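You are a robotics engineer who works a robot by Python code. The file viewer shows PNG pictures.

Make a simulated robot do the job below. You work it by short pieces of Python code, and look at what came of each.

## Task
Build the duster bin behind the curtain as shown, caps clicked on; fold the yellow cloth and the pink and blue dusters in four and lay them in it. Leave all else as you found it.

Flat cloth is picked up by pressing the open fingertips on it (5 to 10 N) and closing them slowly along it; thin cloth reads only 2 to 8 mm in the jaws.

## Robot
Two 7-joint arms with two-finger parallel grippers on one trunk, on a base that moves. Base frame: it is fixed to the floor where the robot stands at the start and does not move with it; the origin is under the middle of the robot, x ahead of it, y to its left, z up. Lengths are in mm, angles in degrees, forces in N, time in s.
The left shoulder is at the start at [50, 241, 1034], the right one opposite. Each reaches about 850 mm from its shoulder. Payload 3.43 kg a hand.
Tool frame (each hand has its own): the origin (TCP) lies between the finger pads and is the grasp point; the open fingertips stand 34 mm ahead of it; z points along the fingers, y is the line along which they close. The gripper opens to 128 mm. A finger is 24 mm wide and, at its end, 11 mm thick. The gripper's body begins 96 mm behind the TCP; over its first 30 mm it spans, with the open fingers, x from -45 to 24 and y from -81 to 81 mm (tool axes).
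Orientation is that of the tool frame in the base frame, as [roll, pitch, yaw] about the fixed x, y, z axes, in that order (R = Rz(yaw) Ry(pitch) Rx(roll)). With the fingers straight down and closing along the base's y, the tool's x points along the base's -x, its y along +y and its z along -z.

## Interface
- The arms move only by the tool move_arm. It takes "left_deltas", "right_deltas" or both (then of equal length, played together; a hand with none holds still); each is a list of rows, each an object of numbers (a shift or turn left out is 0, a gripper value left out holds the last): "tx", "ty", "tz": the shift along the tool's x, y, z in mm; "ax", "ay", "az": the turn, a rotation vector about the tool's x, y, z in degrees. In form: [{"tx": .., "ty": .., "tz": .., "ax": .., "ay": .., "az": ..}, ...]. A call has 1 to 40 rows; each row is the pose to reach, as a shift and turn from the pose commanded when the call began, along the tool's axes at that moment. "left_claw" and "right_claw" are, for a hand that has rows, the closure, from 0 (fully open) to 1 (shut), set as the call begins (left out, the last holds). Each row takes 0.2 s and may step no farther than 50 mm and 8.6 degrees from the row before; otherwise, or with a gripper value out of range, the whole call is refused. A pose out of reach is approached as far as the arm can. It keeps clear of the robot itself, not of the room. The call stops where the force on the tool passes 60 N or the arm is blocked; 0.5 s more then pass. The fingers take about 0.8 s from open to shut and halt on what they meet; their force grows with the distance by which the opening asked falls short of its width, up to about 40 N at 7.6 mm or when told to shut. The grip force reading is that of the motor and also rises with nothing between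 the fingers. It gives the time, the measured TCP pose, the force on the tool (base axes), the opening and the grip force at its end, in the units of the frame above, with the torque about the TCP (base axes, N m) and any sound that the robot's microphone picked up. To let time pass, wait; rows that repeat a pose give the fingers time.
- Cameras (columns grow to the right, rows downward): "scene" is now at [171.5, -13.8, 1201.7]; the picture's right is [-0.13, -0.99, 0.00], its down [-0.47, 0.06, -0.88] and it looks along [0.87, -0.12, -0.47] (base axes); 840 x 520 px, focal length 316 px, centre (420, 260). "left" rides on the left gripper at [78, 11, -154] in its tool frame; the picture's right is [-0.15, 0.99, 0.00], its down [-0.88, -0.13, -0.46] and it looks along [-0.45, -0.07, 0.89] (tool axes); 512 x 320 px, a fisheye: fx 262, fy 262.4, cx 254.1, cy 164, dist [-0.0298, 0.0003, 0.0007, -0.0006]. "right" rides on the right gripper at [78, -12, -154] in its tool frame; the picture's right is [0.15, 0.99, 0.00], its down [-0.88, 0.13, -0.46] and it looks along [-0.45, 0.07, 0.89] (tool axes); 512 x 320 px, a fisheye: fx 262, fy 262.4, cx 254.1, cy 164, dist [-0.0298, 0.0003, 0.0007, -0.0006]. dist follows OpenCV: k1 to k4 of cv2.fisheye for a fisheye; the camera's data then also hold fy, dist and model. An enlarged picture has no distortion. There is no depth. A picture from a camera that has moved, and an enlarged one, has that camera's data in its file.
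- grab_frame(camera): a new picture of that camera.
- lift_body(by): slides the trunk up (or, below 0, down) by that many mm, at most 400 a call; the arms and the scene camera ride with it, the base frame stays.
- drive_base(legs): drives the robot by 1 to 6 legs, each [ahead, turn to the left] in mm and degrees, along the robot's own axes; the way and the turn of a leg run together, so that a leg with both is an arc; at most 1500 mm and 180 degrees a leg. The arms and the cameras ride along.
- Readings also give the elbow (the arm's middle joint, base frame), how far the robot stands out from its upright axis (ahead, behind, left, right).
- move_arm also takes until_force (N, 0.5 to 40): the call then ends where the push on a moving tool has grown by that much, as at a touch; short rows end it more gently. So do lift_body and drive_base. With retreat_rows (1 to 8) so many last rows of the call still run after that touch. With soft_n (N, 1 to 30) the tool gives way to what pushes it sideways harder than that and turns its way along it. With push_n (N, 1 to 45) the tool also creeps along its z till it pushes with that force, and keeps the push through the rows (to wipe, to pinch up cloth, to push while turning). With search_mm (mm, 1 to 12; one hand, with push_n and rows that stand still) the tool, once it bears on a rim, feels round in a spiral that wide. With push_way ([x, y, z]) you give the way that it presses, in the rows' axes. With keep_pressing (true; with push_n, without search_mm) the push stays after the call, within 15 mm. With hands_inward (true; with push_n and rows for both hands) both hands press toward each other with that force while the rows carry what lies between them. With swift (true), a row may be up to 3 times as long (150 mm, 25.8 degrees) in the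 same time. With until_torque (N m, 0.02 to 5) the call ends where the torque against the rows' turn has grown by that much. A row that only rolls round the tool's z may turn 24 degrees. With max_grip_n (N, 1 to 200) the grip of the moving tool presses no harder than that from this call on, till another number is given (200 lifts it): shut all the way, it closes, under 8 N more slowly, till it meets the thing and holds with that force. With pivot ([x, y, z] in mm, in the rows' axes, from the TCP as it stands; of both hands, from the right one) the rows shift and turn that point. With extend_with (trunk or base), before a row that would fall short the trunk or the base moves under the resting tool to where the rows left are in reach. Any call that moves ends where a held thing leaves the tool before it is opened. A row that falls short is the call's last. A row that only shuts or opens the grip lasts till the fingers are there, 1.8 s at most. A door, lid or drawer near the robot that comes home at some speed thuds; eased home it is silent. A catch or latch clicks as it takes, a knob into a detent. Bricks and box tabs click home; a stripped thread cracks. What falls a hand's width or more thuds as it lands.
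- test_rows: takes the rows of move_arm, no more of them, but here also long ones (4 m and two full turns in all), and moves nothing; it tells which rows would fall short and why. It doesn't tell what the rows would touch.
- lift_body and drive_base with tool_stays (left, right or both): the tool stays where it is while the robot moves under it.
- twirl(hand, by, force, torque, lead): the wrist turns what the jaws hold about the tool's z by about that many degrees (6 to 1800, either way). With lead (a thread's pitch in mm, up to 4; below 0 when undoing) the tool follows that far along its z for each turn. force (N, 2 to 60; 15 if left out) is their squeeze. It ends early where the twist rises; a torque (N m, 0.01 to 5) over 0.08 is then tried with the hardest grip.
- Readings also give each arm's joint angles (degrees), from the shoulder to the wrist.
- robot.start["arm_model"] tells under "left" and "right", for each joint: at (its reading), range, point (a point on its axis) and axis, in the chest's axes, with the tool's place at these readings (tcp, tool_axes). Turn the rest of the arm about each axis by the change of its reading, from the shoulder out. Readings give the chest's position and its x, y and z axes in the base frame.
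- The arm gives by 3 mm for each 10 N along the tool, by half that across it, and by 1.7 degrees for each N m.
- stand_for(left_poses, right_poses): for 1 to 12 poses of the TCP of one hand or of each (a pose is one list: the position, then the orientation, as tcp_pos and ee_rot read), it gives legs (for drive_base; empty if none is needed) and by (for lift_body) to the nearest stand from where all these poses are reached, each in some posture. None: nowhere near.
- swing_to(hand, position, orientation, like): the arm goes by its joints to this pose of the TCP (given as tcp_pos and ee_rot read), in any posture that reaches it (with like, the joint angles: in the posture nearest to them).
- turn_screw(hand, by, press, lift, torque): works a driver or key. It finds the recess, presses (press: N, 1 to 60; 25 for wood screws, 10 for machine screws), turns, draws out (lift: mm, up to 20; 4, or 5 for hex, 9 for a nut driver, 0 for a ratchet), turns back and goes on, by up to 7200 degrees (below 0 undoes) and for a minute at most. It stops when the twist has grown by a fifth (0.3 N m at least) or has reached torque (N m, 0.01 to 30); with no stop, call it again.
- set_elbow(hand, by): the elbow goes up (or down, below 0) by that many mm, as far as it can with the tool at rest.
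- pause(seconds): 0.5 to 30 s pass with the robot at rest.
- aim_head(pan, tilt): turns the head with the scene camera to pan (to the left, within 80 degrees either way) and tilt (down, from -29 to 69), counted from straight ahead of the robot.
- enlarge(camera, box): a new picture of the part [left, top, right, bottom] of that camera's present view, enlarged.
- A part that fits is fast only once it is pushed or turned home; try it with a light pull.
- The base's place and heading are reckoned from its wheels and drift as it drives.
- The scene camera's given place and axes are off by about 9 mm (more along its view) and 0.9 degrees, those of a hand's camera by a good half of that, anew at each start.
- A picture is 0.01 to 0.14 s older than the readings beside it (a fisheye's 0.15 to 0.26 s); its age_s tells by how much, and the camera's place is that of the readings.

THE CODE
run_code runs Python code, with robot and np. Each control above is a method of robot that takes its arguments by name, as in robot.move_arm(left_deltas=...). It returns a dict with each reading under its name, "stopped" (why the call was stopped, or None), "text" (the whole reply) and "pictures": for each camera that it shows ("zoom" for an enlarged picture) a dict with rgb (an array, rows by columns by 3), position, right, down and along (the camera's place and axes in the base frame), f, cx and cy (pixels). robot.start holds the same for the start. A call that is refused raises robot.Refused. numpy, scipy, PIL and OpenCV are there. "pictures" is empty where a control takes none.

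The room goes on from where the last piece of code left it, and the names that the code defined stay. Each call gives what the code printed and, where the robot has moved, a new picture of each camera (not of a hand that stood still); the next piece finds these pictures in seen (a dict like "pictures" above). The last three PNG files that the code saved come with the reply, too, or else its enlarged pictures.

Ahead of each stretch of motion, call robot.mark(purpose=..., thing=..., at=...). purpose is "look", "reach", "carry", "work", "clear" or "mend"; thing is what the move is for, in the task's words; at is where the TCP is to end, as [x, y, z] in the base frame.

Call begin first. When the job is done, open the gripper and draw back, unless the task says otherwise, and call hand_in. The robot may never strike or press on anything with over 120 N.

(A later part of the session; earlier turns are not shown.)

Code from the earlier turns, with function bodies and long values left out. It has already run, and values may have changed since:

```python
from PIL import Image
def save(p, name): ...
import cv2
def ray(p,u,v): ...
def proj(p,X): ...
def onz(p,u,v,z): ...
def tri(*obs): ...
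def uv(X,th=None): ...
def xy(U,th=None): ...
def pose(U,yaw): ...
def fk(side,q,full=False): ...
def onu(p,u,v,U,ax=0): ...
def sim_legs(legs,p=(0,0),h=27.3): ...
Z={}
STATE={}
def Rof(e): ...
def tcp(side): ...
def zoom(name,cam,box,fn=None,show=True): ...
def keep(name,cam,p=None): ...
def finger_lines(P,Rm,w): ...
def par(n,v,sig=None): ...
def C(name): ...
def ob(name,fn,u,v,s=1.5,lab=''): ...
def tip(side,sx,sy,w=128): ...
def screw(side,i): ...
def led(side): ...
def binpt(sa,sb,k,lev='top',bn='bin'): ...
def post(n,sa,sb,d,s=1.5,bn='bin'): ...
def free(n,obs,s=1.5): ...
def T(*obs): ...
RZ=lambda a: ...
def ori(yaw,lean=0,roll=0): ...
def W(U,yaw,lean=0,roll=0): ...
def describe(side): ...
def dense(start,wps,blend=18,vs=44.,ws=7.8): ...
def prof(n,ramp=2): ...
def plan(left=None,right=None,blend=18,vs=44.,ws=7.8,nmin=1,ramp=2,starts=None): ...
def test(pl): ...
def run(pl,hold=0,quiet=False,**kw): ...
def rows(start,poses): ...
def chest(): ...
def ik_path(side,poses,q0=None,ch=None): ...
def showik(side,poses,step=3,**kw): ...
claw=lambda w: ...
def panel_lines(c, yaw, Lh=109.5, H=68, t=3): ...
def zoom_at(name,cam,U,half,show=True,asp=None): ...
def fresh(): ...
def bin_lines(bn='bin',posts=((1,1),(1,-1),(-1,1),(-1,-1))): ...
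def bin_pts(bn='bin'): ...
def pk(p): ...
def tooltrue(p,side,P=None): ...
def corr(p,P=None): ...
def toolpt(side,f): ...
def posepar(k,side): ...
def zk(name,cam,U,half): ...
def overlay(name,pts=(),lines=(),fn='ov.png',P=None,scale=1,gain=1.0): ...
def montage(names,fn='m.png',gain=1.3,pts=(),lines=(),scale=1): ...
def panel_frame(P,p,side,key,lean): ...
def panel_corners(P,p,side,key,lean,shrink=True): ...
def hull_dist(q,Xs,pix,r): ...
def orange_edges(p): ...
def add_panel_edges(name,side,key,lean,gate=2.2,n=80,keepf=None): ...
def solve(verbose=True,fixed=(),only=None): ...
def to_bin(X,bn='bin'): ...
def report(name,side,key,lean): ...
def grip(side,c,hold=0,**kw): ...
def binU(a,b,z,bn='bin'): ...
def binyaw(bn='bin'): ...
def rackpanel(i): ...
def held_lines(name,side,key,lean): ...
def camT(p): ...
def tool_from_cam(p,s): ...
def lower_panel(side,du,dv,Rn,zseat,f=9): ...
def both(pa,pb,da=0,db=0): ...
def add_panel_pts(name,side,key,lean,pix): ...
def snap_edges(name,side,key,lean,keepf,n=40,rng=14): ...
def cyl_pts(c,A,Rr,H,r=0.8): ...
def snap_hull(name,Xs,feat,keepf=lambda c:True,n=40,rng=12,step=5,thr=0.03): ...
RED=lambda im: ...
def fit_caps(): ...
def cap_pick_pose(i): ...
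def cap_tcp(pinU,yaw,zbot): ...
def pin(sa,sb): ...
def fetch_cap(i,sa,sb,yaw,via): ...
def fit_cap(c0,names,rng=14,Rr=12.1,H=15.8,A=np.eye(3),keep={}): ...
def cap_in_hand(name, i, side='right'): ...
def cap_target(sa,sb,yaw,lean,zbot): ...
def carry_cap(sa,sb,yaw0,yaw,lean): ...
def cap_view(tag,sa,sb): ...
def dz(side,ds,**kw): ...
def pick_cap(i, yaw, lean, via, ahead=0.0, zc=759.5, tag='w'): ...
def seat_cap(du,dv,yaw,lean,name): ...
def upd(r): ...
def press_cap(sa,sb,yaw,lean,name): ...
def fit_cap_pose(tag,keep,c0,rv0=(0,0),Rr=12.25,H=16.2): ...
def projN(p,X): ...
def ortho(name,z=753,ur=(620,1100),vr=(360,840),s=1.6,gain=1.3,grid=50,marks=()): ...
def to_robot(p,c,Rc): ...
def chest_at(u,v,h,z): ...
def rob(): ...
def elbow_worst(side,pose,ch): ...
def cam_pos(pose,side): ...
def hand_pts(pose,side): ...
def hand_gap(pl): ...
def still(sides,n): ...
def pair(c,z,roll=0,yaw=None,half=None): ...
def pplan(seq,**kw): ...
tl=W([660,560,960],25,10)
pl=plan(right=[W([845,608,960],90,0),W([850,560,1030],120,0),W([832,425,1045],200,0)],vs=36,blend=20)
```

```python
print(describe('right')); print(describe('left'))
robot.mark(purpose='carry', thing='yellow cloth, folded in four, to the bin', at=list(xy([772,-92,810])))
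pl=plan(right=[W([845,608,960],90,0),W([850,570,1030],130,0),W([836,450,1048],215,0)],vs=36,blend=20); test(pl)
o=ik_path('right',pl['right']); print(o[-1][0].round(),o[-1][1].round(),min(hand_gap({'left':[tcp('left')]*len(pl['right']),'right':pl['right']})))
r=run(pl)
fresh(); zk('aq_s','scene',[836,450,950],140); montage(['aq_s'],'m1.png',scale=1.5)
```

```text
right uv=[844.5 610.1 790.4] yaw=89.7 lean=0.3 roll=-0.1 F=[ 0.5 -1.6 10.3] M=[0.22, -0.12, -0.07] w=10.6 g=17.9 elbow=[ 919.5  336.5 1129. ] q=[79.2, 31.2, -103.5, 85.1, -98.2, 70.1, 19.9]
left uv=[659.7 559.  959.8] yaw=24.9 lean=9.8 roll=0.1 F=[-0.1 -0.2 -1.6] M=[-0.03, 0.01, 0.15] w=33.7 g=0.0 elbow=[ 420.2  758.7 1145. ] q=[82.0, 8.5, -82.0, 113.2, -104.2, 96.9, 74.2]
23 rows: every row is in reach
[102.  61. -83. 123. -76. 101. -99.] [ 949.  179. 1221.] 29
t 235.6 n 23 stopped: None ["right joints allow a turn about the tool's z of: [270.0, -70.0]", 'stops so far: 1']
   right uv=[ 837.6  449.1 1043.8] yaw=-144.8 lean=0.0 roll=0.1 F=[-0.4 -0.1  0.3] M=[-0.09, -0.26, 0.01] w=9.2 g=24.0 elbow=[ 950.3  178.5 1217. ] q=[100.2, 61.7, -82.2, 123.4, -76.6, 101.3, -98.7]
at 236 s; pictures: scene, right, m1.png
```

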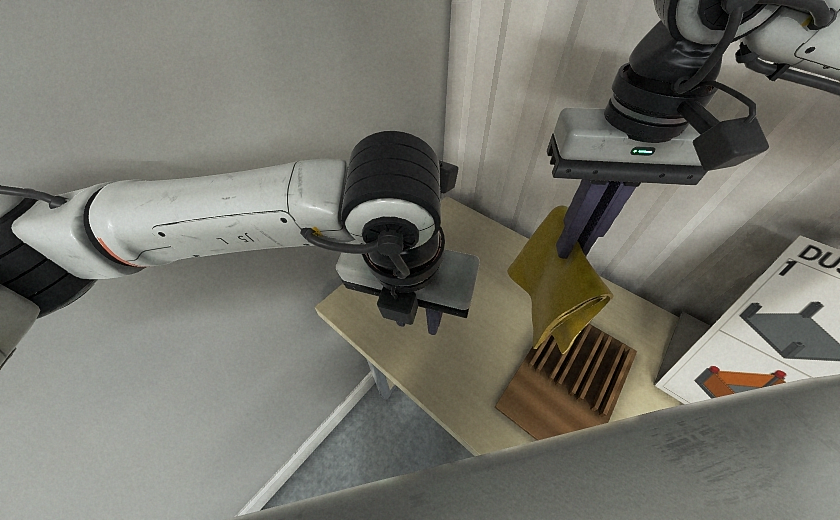

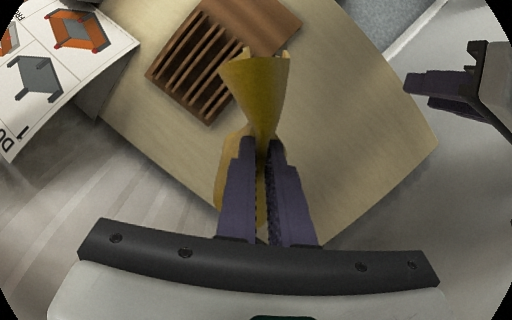

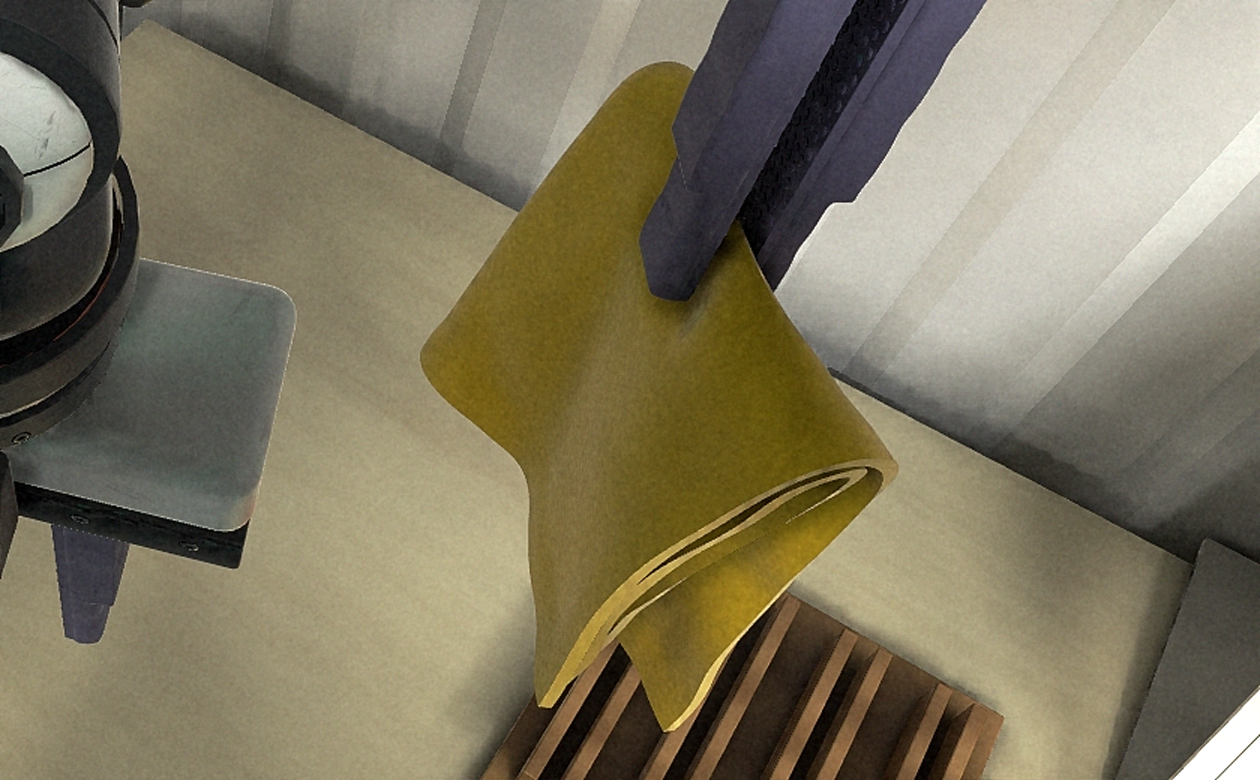

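```python
r=upd(robot.set_elbow(hand='right',by=130)); print(r['stopped'],describe('right'))
if uv(STATE['right_elbow'])[2]>1315:
    r=upd(robot.drive_base(legs=[[0,-53]])); print(r['stopped'],rob())
    r=upd(robot.aim_head(pan=-40,tilt=48))
print(describe('right')); print(describe('left'))
fresh()
```

```text
None right uv=[ 838.   449.3 1043.4] yaw=-144.7 lean=0.1 roll=0.1 F=[-0.  -0.4 -0.5] M=[-0.03, -0.11, -0.02] w=9.2 g=24.0 elbow=[ 900.5  165.7 1354. ] q=[148.4, 50.7, -140.0, 123.4, -61.2, 74.0, -109.3]
None (np.float64(423.14131900791017), np.float64(312.11420049117595), np.float64(-0.23000000000000043))
right uv=[ 780.6   61.3 1043.5] yaw=162.2 lean=0.1 roll=0.1 F=[ 0.  -0.7  1. ] M=[0.04, -0.07, 0.32] w=9.2 g=23.6 elbow=[ 592.2 -159.9 1353. ] q=[148.1, 50.7, -139.7, 123.3, -61.3, 74.1, -109.2]
left uv=[761.7 268.7 959.3] yaw=-28.1 lean=9.8 roll=0.1 F=[-1.8 -0.2 -0.1] M=[0.04, -0.24, 0.07] w=33.7 g=0.2 elbow=[ 776.7  580.  1145. ] q=[81.9, 8.5, -82.1, 113.1, -104.4, 96.8, 74.2]
at 243 s; pictures: scene, right, left
```

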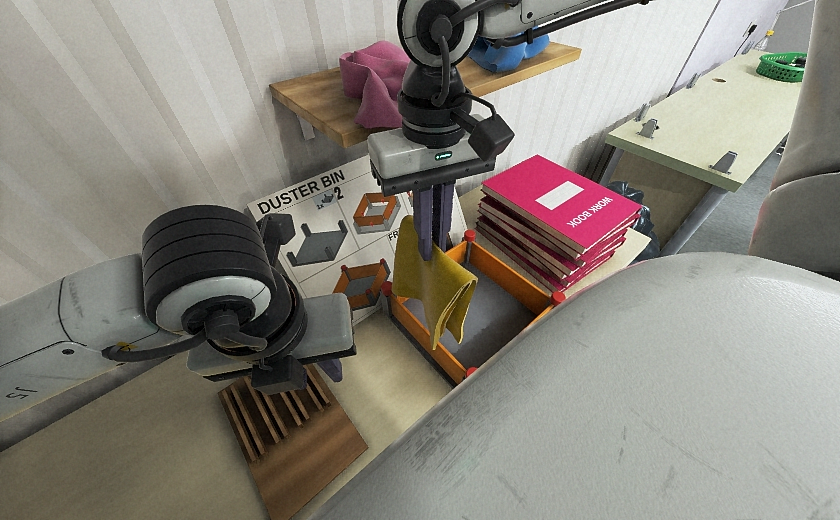

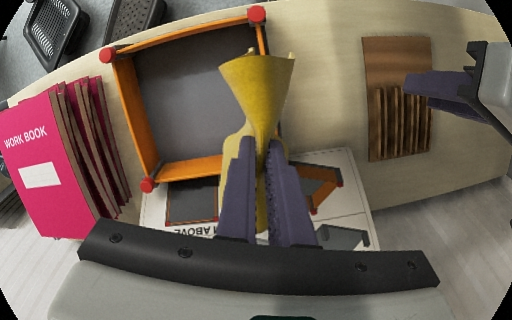

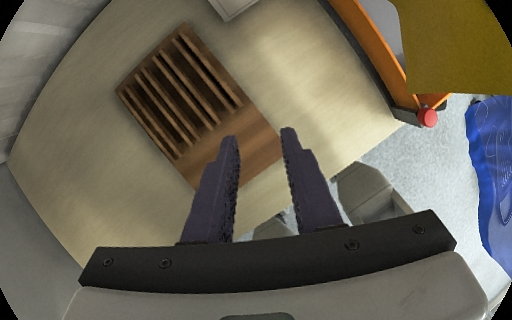

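```python
def red_blobs(name,amin=30):
    im=np.array(Z[name]['rgb'],float); m=((im[...,0]>1.9*im[...,1])&(im[...,0]>1.7*im[...,2])&(np.abs(im[...,1]-im[...,2])<18)&(im[...,0]>60)).astype(np.uint8)
    n,lab,st,cen=cv2.connectedComponentsWithStats(m); return [(cen[i]+0.5,st[i,4]) for i in range(1,n) if st[i,4]>=amin]
def locate_bin(names):
    nom={(sa,sb):pin(sa,sb) for sa in(1,-1) for sb in(1,-1)}; got=[]
    for nme in names:
        for c_,a in red_blobs(nme):
            X=uv(onz(C(nme),*c_,840))
            for k,v in nom.items():
                if np.hypot(*(X-v)[:2])<25: got.append((k,X[:2])); print(nme,k,X[:2],(X-v)[:2],a)
    return got
g=locate_bin(['cur_right','cur_scene','cur_left'])
print(T(('cur_scene',435,349),('cur_right',280,54)),T(('cur_scene',460,344),('cur_right',252,50)))
zk('ar_s','scene',[780,50,920],130); zoom('ar_r','right',[190,20,320,150],show=False); montage(['ar_s','ar_r'],'m1.png')
```

```text
cur_right (-1, 1) [655.6  79.5] [-1.1 -0.5] 247
cur_right (-1, -1) [ 657.6 -149.4] [0.5 1. ] 204
cur_right (1, -1) [ 885.4 -148.5] [-2.1  1.5] 175
cur_scene (1, -1) [ 885.7 -147.5] [-1.8  2.5] 111
cur_scene (1, 1) [885.   81.8] [-2.1  1.4] 140
cur_scene (-1, 1) [664.3  76.5] [ 7.6 -3.4] 64
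cur_left (-1, 1) [659.4  82.1] [2.7 2.2] 233
(array([717.5, 102.1, 864. ]), [3.7, 3.7]) (array([703.6,  65.1, 857.9]), [0.6, 0.6])
at 245 s; pictures: m1.png
```

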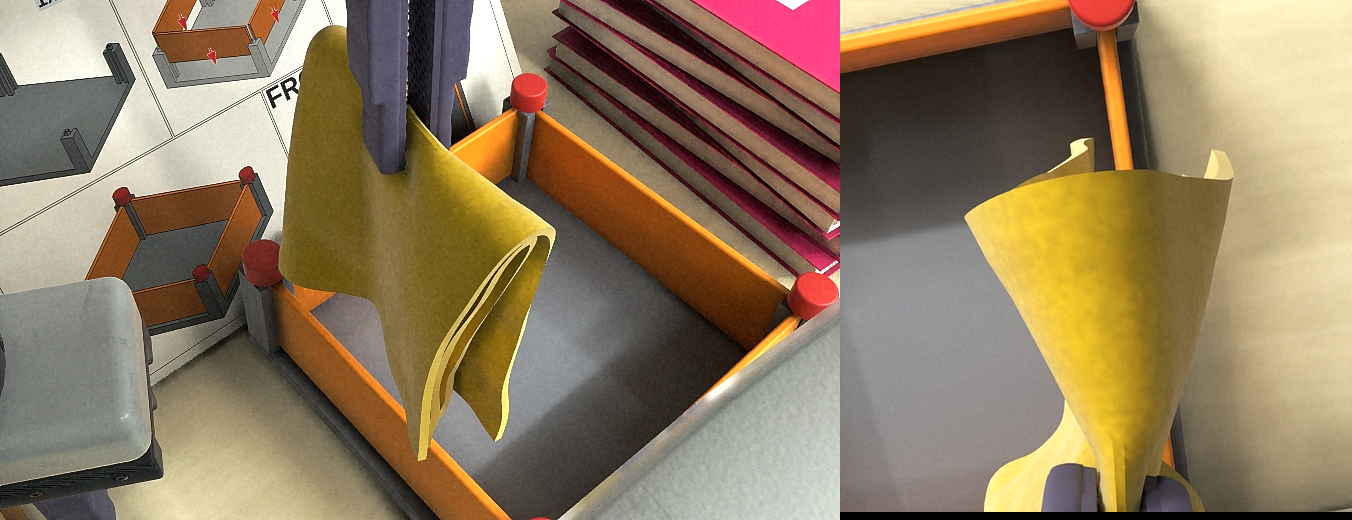

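```python
def tipW(U,yaw,lean=0,roll=0):
    Rn=ori(yaw,lean,roll); return (xy(np.array(U,float))-Rn[:,2]*34,Rn)
def clear_shelf(side,poses):
    # least distance of elbow, wrist and camera from the shelf with its dusters
    o=ik_path(side,poses); out=[]
    def dbox(p,lo,hi): return np.linalg.norm(np.maximum(np.maximum(np.array(lo)-p,p-np.array(hi)),0))
    for (q,e,w,er),ps in zip(o,poses):
        A,ra=hand_pts(ps,side); P_=[(uv(a),r_) for a,r_ in zip(A,ra)]+[(e+(w-e)*t,64-14*t) for t in(0,.25,.5,.75)]
        out.append(min(min(dbox(p,[883,-430,1139],[1110,115,1161]),dbox(p,[862,-400,1140],[1110,60,1240]))-r_ for p,r_ in P_))
    return round(min(out)),o[-1][1].round(),o[-1][0].round(),round(max(x[3] for x in o),1)
pl=plan(right=[tipW([771,18,975],180,0,-15),tipW([771,36,932],180,0,-25),tipW([771,34,914],180,0,-25),tipW([771,4,893],180,0,-24),tipW([771,-14,872],180,0,-22)],vs=22,blend=6)
test(pl); print(clear_shelf('right',pl['right']),min(hand_gap({'left':[tcp('left')]*len(pl['right']),'right':pl['right']})))
r=run(pl)
fresh(); zk('as_s','scene',[771,10,830],110); zoom('as_r','right',[170,20,370,220],show=False); montage(['as_s','as_r'],'m1.png',gain=1.5)
```

```text
11 rows: every row is in reach
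(28, array([ 506., -237., 1196.]), array([ 132.,   86., -146.,  115.,  -73.,   66., -158.]), np.float64(0.0)) 78
t 247.5 n 11 stopped: None ["right joints allow a turn about the tool's z of: [330.0, -10.0]", 'stops so far: 1']
   right uv=[771.3 -26.7 903.4] yaw=179.9 lean=-0.1 roll=-21.8 F=[-0.7  1.8  1.2] M=[-0.63, -0.12, 0.12] w=9.2 g=22.8 elbow=[ 504.2 -237.3 1186. ] q=[115.4, 87.1, -128.1, 115.6, -73.9, 68.3, -157.3]
at 248 s; pictures: scene, right, m1.png
```

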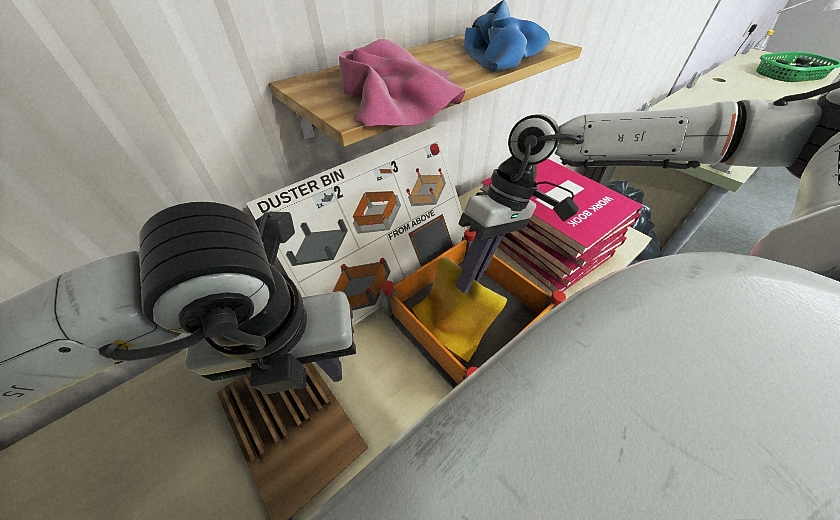

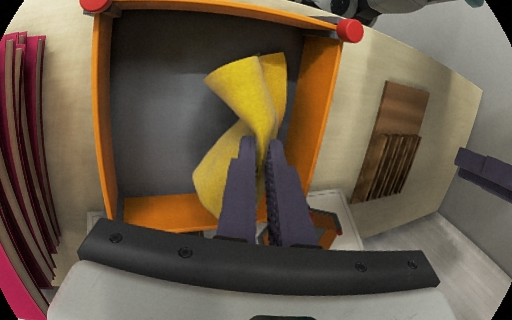

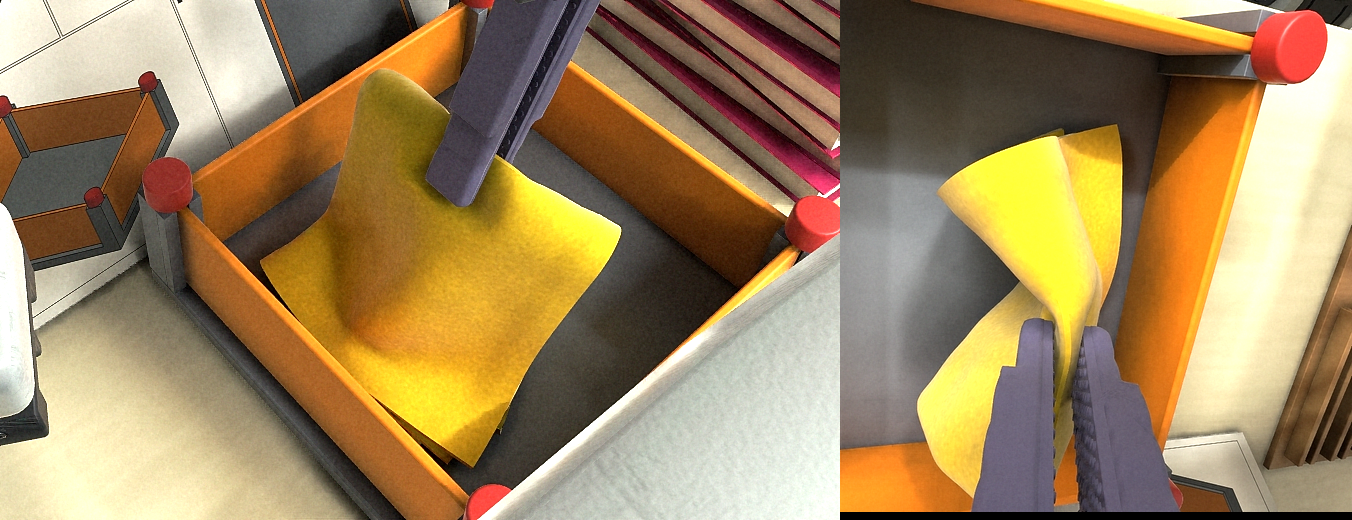

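```python
zoom('as_pink','scene',[330,35,470,135],fn='p1.png'); zoom('as_blue','scene',[440,0,580,87],fn='p2.png')
pl=plan(right=[tipW([771,-55,825],180,0,-18),tipW([771,-90,781],180,0,-12)],vs=22,blend=6); t=test(pl)
if 'every row' in t['text']:
    r=run(pl)
    robot.mark(purpose='clear', thing='yellow cloth in the bin', at=list(xy([771,-100,900])))
    r=run(still(['right'],1),right_claw=claw(30),quiet=True)
    r=run(plan(right=[tipW([771,-97,815],180,0,-10),tipW([765,-95,880],175,0,-5)],vs=30,blend=8))
fresh(); zk('at_s','scene',[771,-35,790],110); zoom('at_r','right',[150,20,400,240],show=False); montage(['at_s','at_r'],'m1.png',gain=1.5)
```

```text
8 rows: every row is in reach
t 249.6 n 8 stopped: None ["right joints allow a turn about the tool's z of: [330.0, -10.0]", 'stops so far: 1']
   right uv=[770.8 -96.1 815.1] yaw=180.0 lean=0.0 roll=-12.6 F=[-1.5  2.2  4.3] M=[-0.23, -0.22, 0.18] w=9.2 g=23.5 elbow=[ 518.9 -235.1 1183. ] q=[104.9, 84.1, -132.5, 106.4, -83.2, 58.8, -163.2]
t 252.1 n 6 stopped: None ["right joints allow a turn about the tool's z of: [320.0, -20.0]", 'stops so far: 1']
   right uv=[765.1 -98.  913.8] yaw=174.9 lean=0.0 roll=-5.0 F=[-0.2 -0.5 -0.6] M=[-0.02, 0.04, 0.11] w=30.4 g=0.2 elbow=[ 489.9 -238.1 1182. ] q=[113.6, 90.0, -120.4, 117.4, -88.9, 81.3, -147.9]
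at 252 s; pictures: scene, right, p1.png, p2.png, m1.png
```

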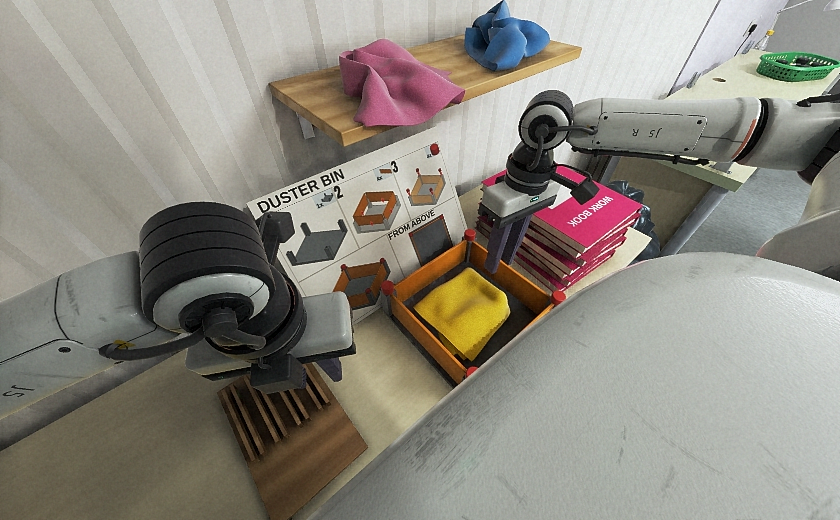

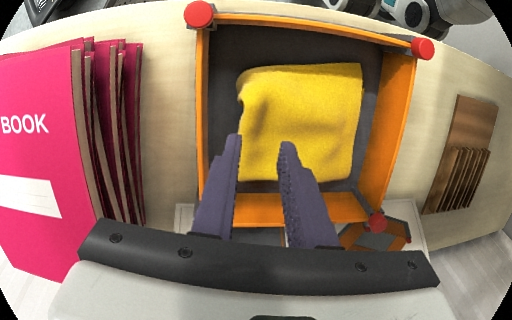

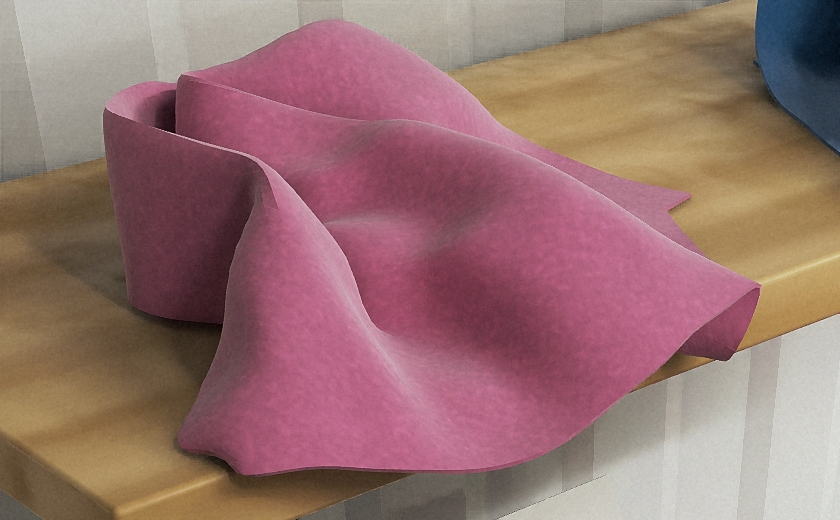

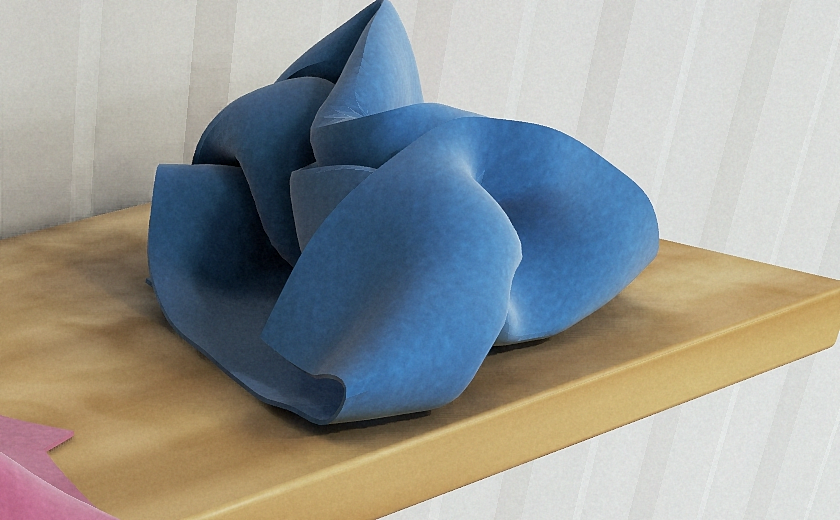

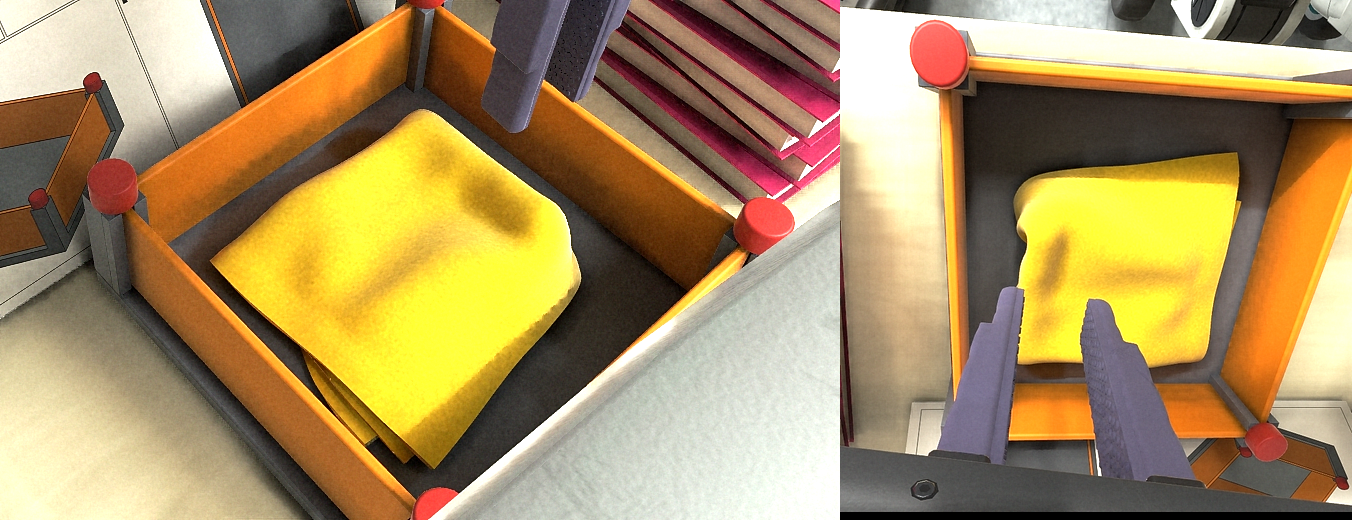

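```python
zk('au_s','scene',[771,-25,775],70); zoom('au_r','right',[225,45,385,205],show=False)
montage(['au_s'],'m1.png',gain=1.0,scale=1.6)
Image.fromarray(np.hstack([ortho('au_s',z=772,vr=(-160,90),ur=(645,900),s=3,gain=1.0,grid=25),ortho('au_r',z=772,vr=(-160,90),ur=(645,900),s=3,gain=1.0,grid=25)])).save('m2.png')
zoom('au_l','left',[330,0,460,130],show=False); montage(['au_r','au_l'],'m3.png',gain=1.1,scale=1.5)
```

```text
at 252 s; pictures: m1.png, m2.png, m3.png
```

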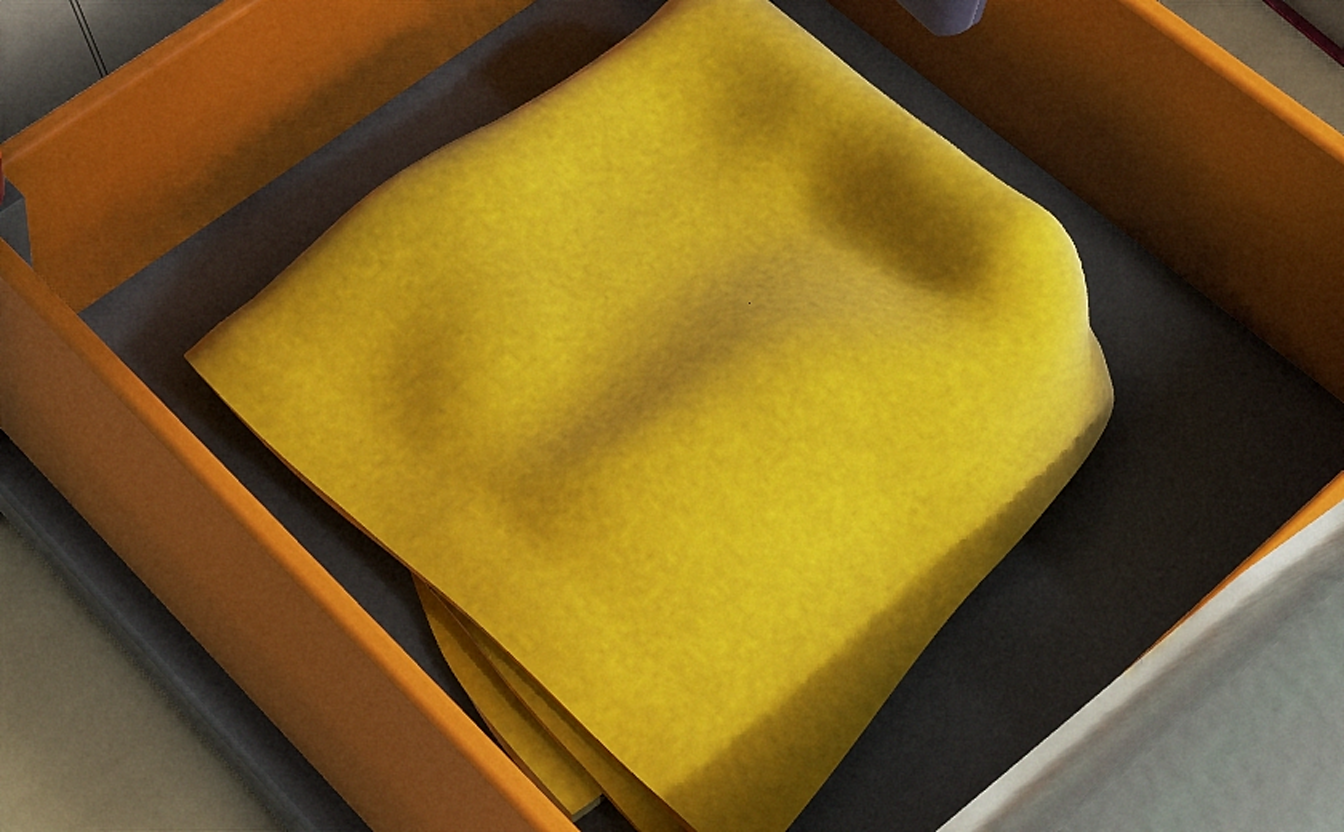

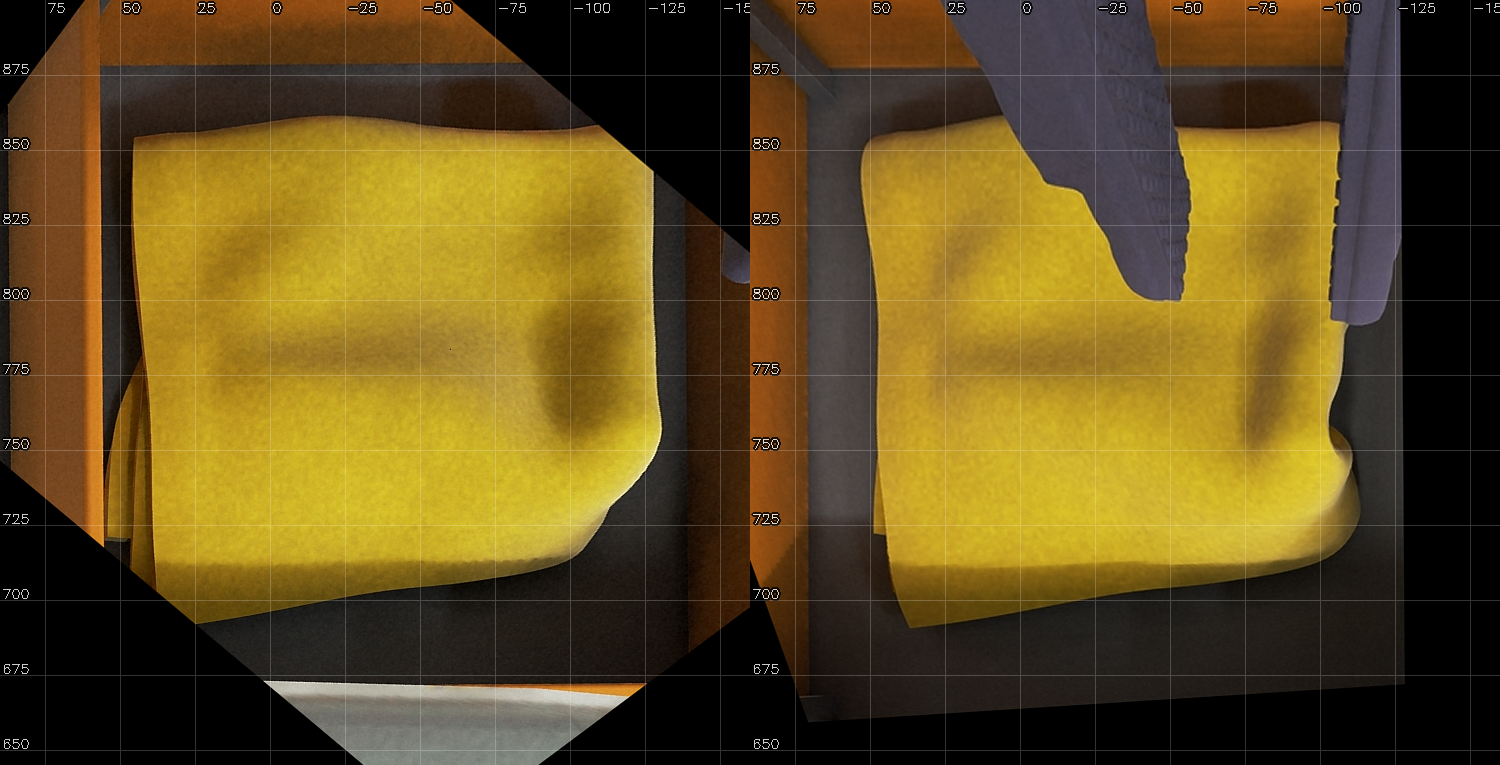

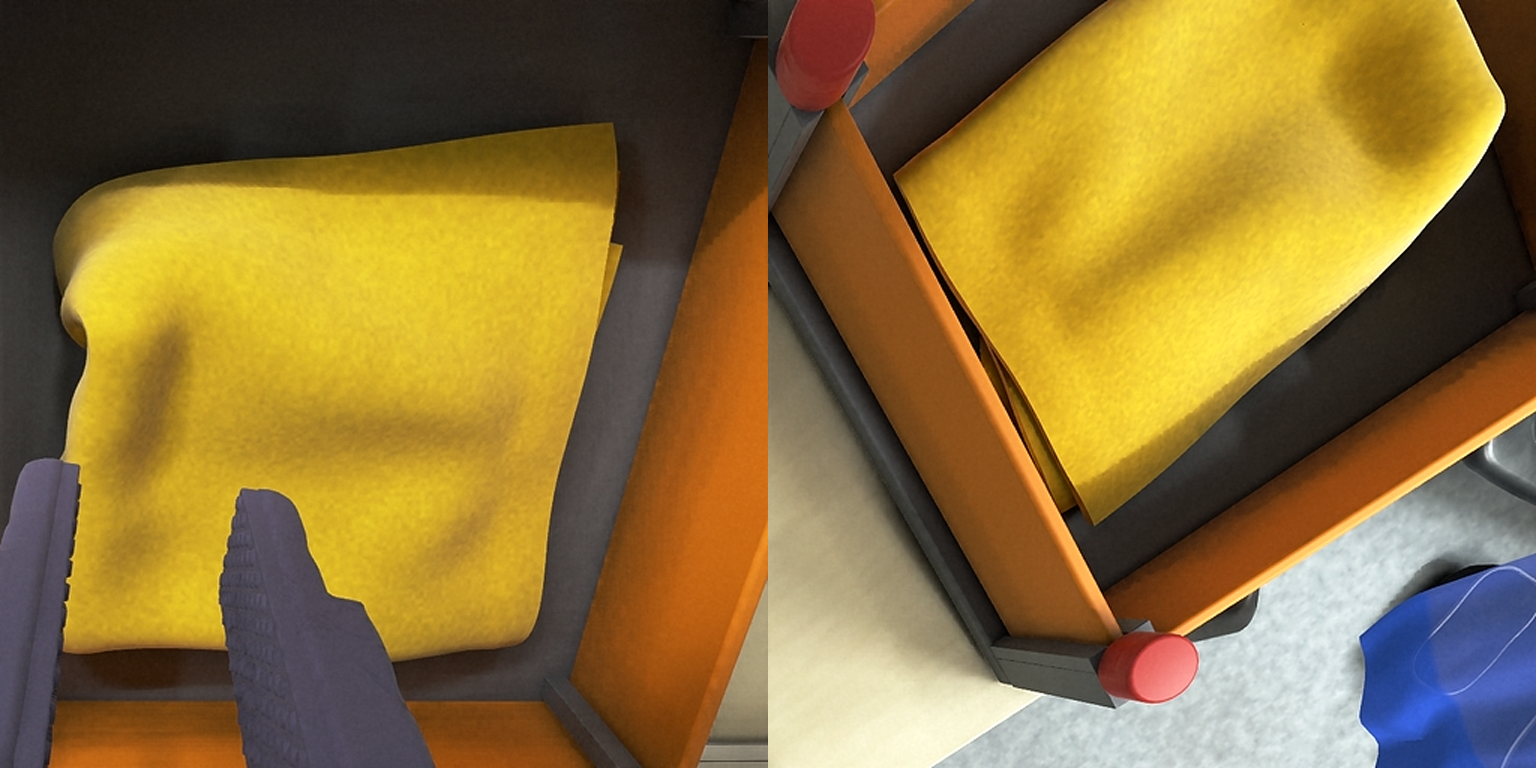

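```python
robot.mark(purpose='mend', thing='yellow cloth: take it up again by its folded edge', at=list(xy([778,-93,803])))
r=run(plan(right=[tipW([778,-89,850],180,0,-8),tipW([778,-89,800],180,0,-8)],vs=30,blend=8),right_claw=claw(50))
r=run(plan(right=[tipW([778,-89,764],180,0,-8)],vs=5,ramp=0),until_force=6)
fresh(); zoom('av_r','right',[170,40,370,240],show=False); zk('av_s','scene',[771,-60,780],70); montage(['av_s','av_r'],'m1.png',gain=1.1)
```

```text
t 253.5 n 5 stopped: None ["right joints allow a turn about the tool's z of: [320.0, -10.0]", 'stops so far: 1']
   right uv=[777.5 -93.3 833.1] yaw=-179.7 lean=0.1 roll=-8.0 F=[0.2 1.  2.2] M=[-0.36, -0.02, 0.06] w=50.2 g=0.1 elbow=[ 523.3 -235.  1184. ] q=[102.3, 83.4, -125.6, 109.6, -88.8, 64.2, -156.4]
t 255.8 n 8 stopped: stopped in row 8 (right hand): the force on the tool changed by as much as was asked; the commanded pose now lies on the row's line, as far along as the tool got ["right joints allow a turn about the tool's z of: [330.0, -10.0]", 'stops so far: 1', "stopped in row 8 (right hand): the force on the tool changed by as much as was asked; the commanded pose now lies on the row's line, as far along as the tool got"]
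   right uv=[778.4 -92.9 805.5] yaw=-179.7 lean=0.0 roll=-8.3 F=[-1.1  0.4  3.9] M=[-0.04, -0.24, 0.15] w=50.2 g=0.0 elbow=[ 535.4 -232.  1180. ] q=[96.7, 81.1, -125.2, 107.1, -89.4, 59.0, -156.8]
at 256 s; pictures: scene, right, m1.png
```

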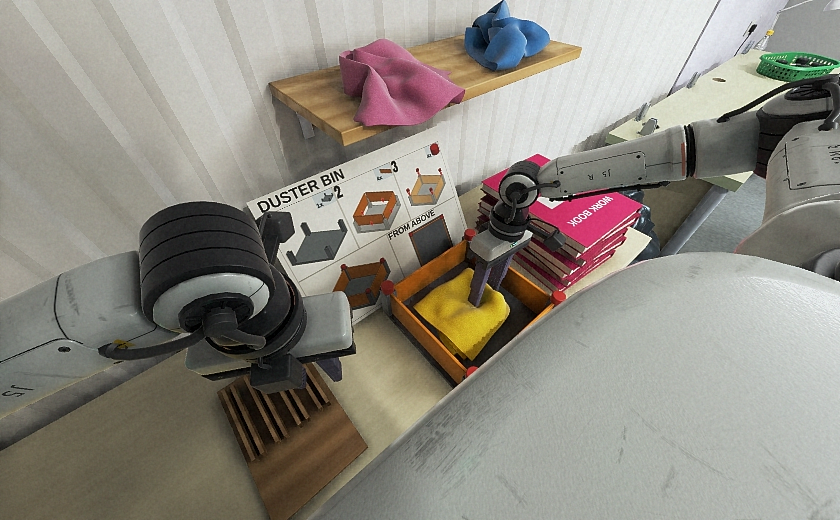

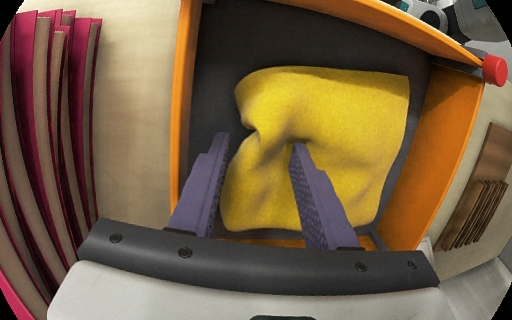

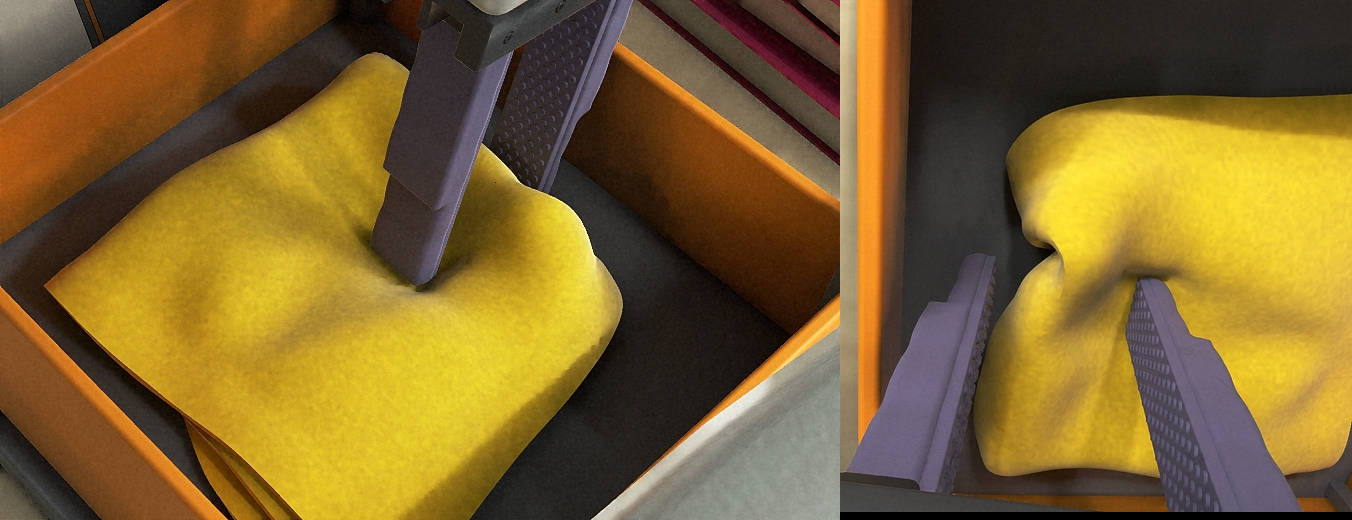

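```python
r=run(still(['right'],2),push_n=7,quiet=True)
r=run(still(['right'],5),push_n=7,right_claw=1.0,max_grip_n=12)
r=run(still(['right'],2),right_claw=1.0,max_grip_n=25)
fresh(); zoom('aw_r','right',[170,40,370,240],show=False); zk('aw_s','scene',[771,-60,780],70); montage(['aw_s','aw_r'],'m1.png',gain=1.1)
pl=plan(right=[tipW([776,-70,850],180,0,-5),tipW([772,-20,960],175,0,0),tipW([772,30,995],175,0,0)],vs=32,blend=14); test(pl); print(clear_shelf('right',pl['right']))
if STATE['right_gripper_width']>6:
    r=run(pl)
    fresh(); zk('ax_s','scene',[772,30,920],110); zoom('ax_r','right',[170,20,370,220],show=False); montage(['ax_s','ax_r'],'m2.png',gain=1.2)
```

```text
t 260.9 n 5 stopped: None ['left_mean force: [0.03, 0.24, -1.71]', 'right_mean force: [2.54, 2.3, 7.18]', "right joints allow a turn about the tool's z of: [330.0, -10.0]", 'stops so far: 1']
   right uv=[779.3 -90.2 805.9] yaw=-179.9 lean=-0.2 roll=-8.7 F=[1.3 3.4 6.9] M=[0.23, 0.09, 0.12] w=16.8 g=7.7 elbow=[ 535.4 -232.  1179. ] q=[96.3, 81.1, -124.7, 107.2, -89.2, 58.6, -156.7]
t 262.0 n 2 stopped: None ['left_mean force: [0.04, 0.23, -1.7]', 'right_mean force: [2.87, 2.53, 8.47]', "right joints allow a turn about the tool's z of: [330.0, -10.0]", 'stops so far: 1']
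   right uv=[779.2 -90.5 806.1] yaw=-179.9 lean=-0.4 roll=-8.7 F=[ 1.6  3.1 10.7] M=[0.06, 0.28, 0.08] w=12.5 g=23.8 elbow=[ 534.5 -232.5 1179. ] q=[96.2, 81.3, -124.6, 107.2, -89.2, 58.6, -156.9]
11 rows: every row is in reach
(25, array([ 589., -208., 1246.]), array([ 120.,   68., -107.,  125.,  -75.,   93., -119.]), np.float64(0.0))
t 265.2 n 11 stopped: None ["right joints allow a turn about the tool's z of: [290.0, -50.0]", 'stops so far: 1']
   right uv=[ 772.1   30.2 1024.1] yaw=175.1 lean=0.3 roll=0.8 F=[-0.  -0.1  0.3] M=[-0.01, -0.12, 0.12] w=11.6 g=21.5 elbow=[ 594.2 -206.4 1243. ] q=[118.0, 67.3, -105.6, 125.3, -75.5, 93.2, -118.2]
at 266 s; pictures: scene, right, m1.png, m2.png
```

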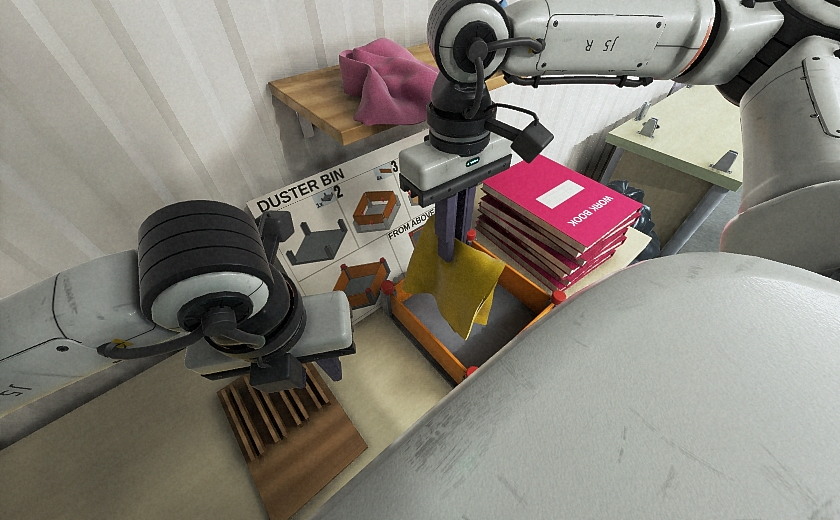

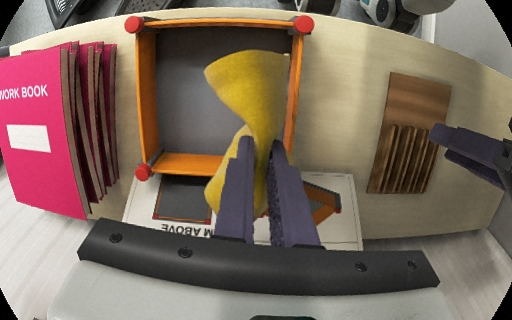

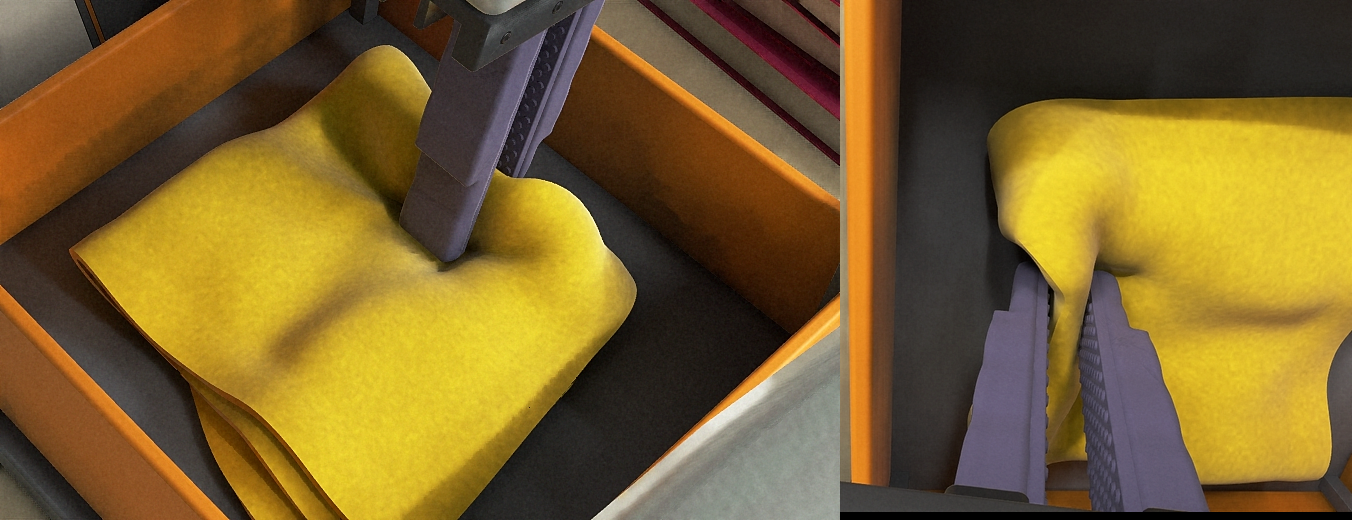

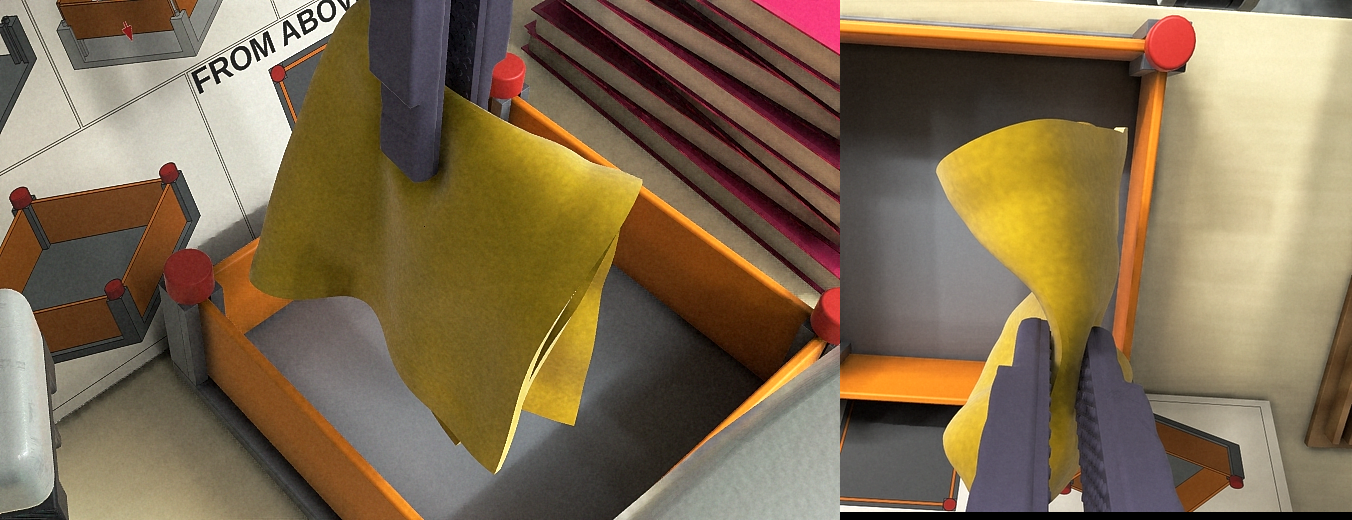

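```python
robot.mark(purpose='mend', thing='yellow cloth: lay it in again over the rim', at=list(xy([772,-92,813])))
seq=[tipW([772,140,990],178,0,-22),tipW([772,145,905],180,0,-28),tipW([772,85,882],180,0,-28),tipW([772,25,842],180,0,-26),tipW([772,-20,815],180,0,-22)]
pl=plan(right=seq,vs=26,blend=10); test(pl); print(clear_shelf('right',pl['right']),min(hand_gap({'left':[tcp('left')]*len(pl['right']),'right':pl['right']})))
```

```text
16 rows: every row is in reach
(28, array([ 517., -236., 1177.]), array([  93.,   85., -115.,  111.,  -76.,   60., -162.]), np.float64(0.0)) 50
at 266 s; pictures: scene
```

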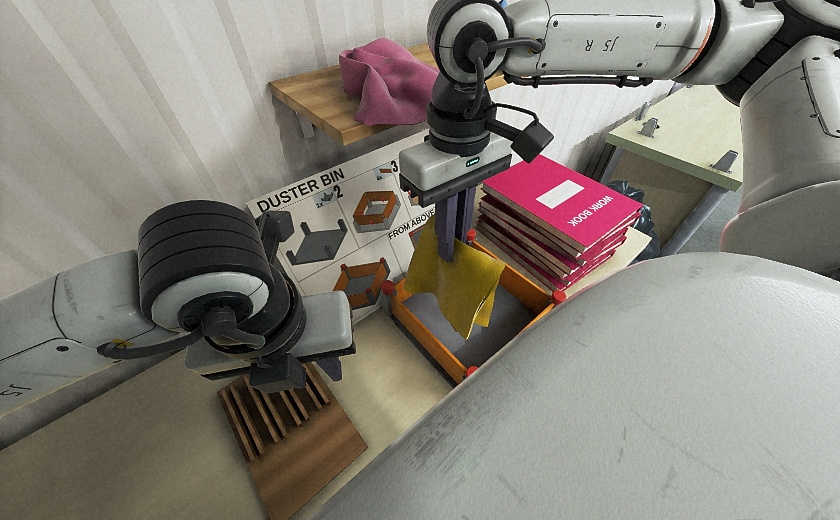

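```python
print(describe('right')); print(describe('left'))
import inspect
fresh()
montage(['cur_scene','cur_right'],'m.png')
```

```text
right uv=[ 772.1   30.2 1024.1] yaw=175.1 lean=0.3 roll=0.8 F=[-0.  -0.1  0.3] M=[-0.01, -0.12, 0.12] w=11.6 g=21.5 elbow=[ 594.2 -206.4 1243. ] q=[118.0, 67.3, -105.6, 125.3, -75.5, 93.2, -118.2]
left uv=[761.6 268.7 959.4] yaw=-28.2 lean=9.8 roll=0.1 F=[-0.2  0.4 -3. ] M=[-0.1, -0.11, 0.05] w=33.7 g=0.0 elbow=[ 776.7  580.  1144. ] q=[82.3, 8.5, -81.8, 113.1, -103.9, 97.0, 74.2]
at 267 s; pictures: m.png
```

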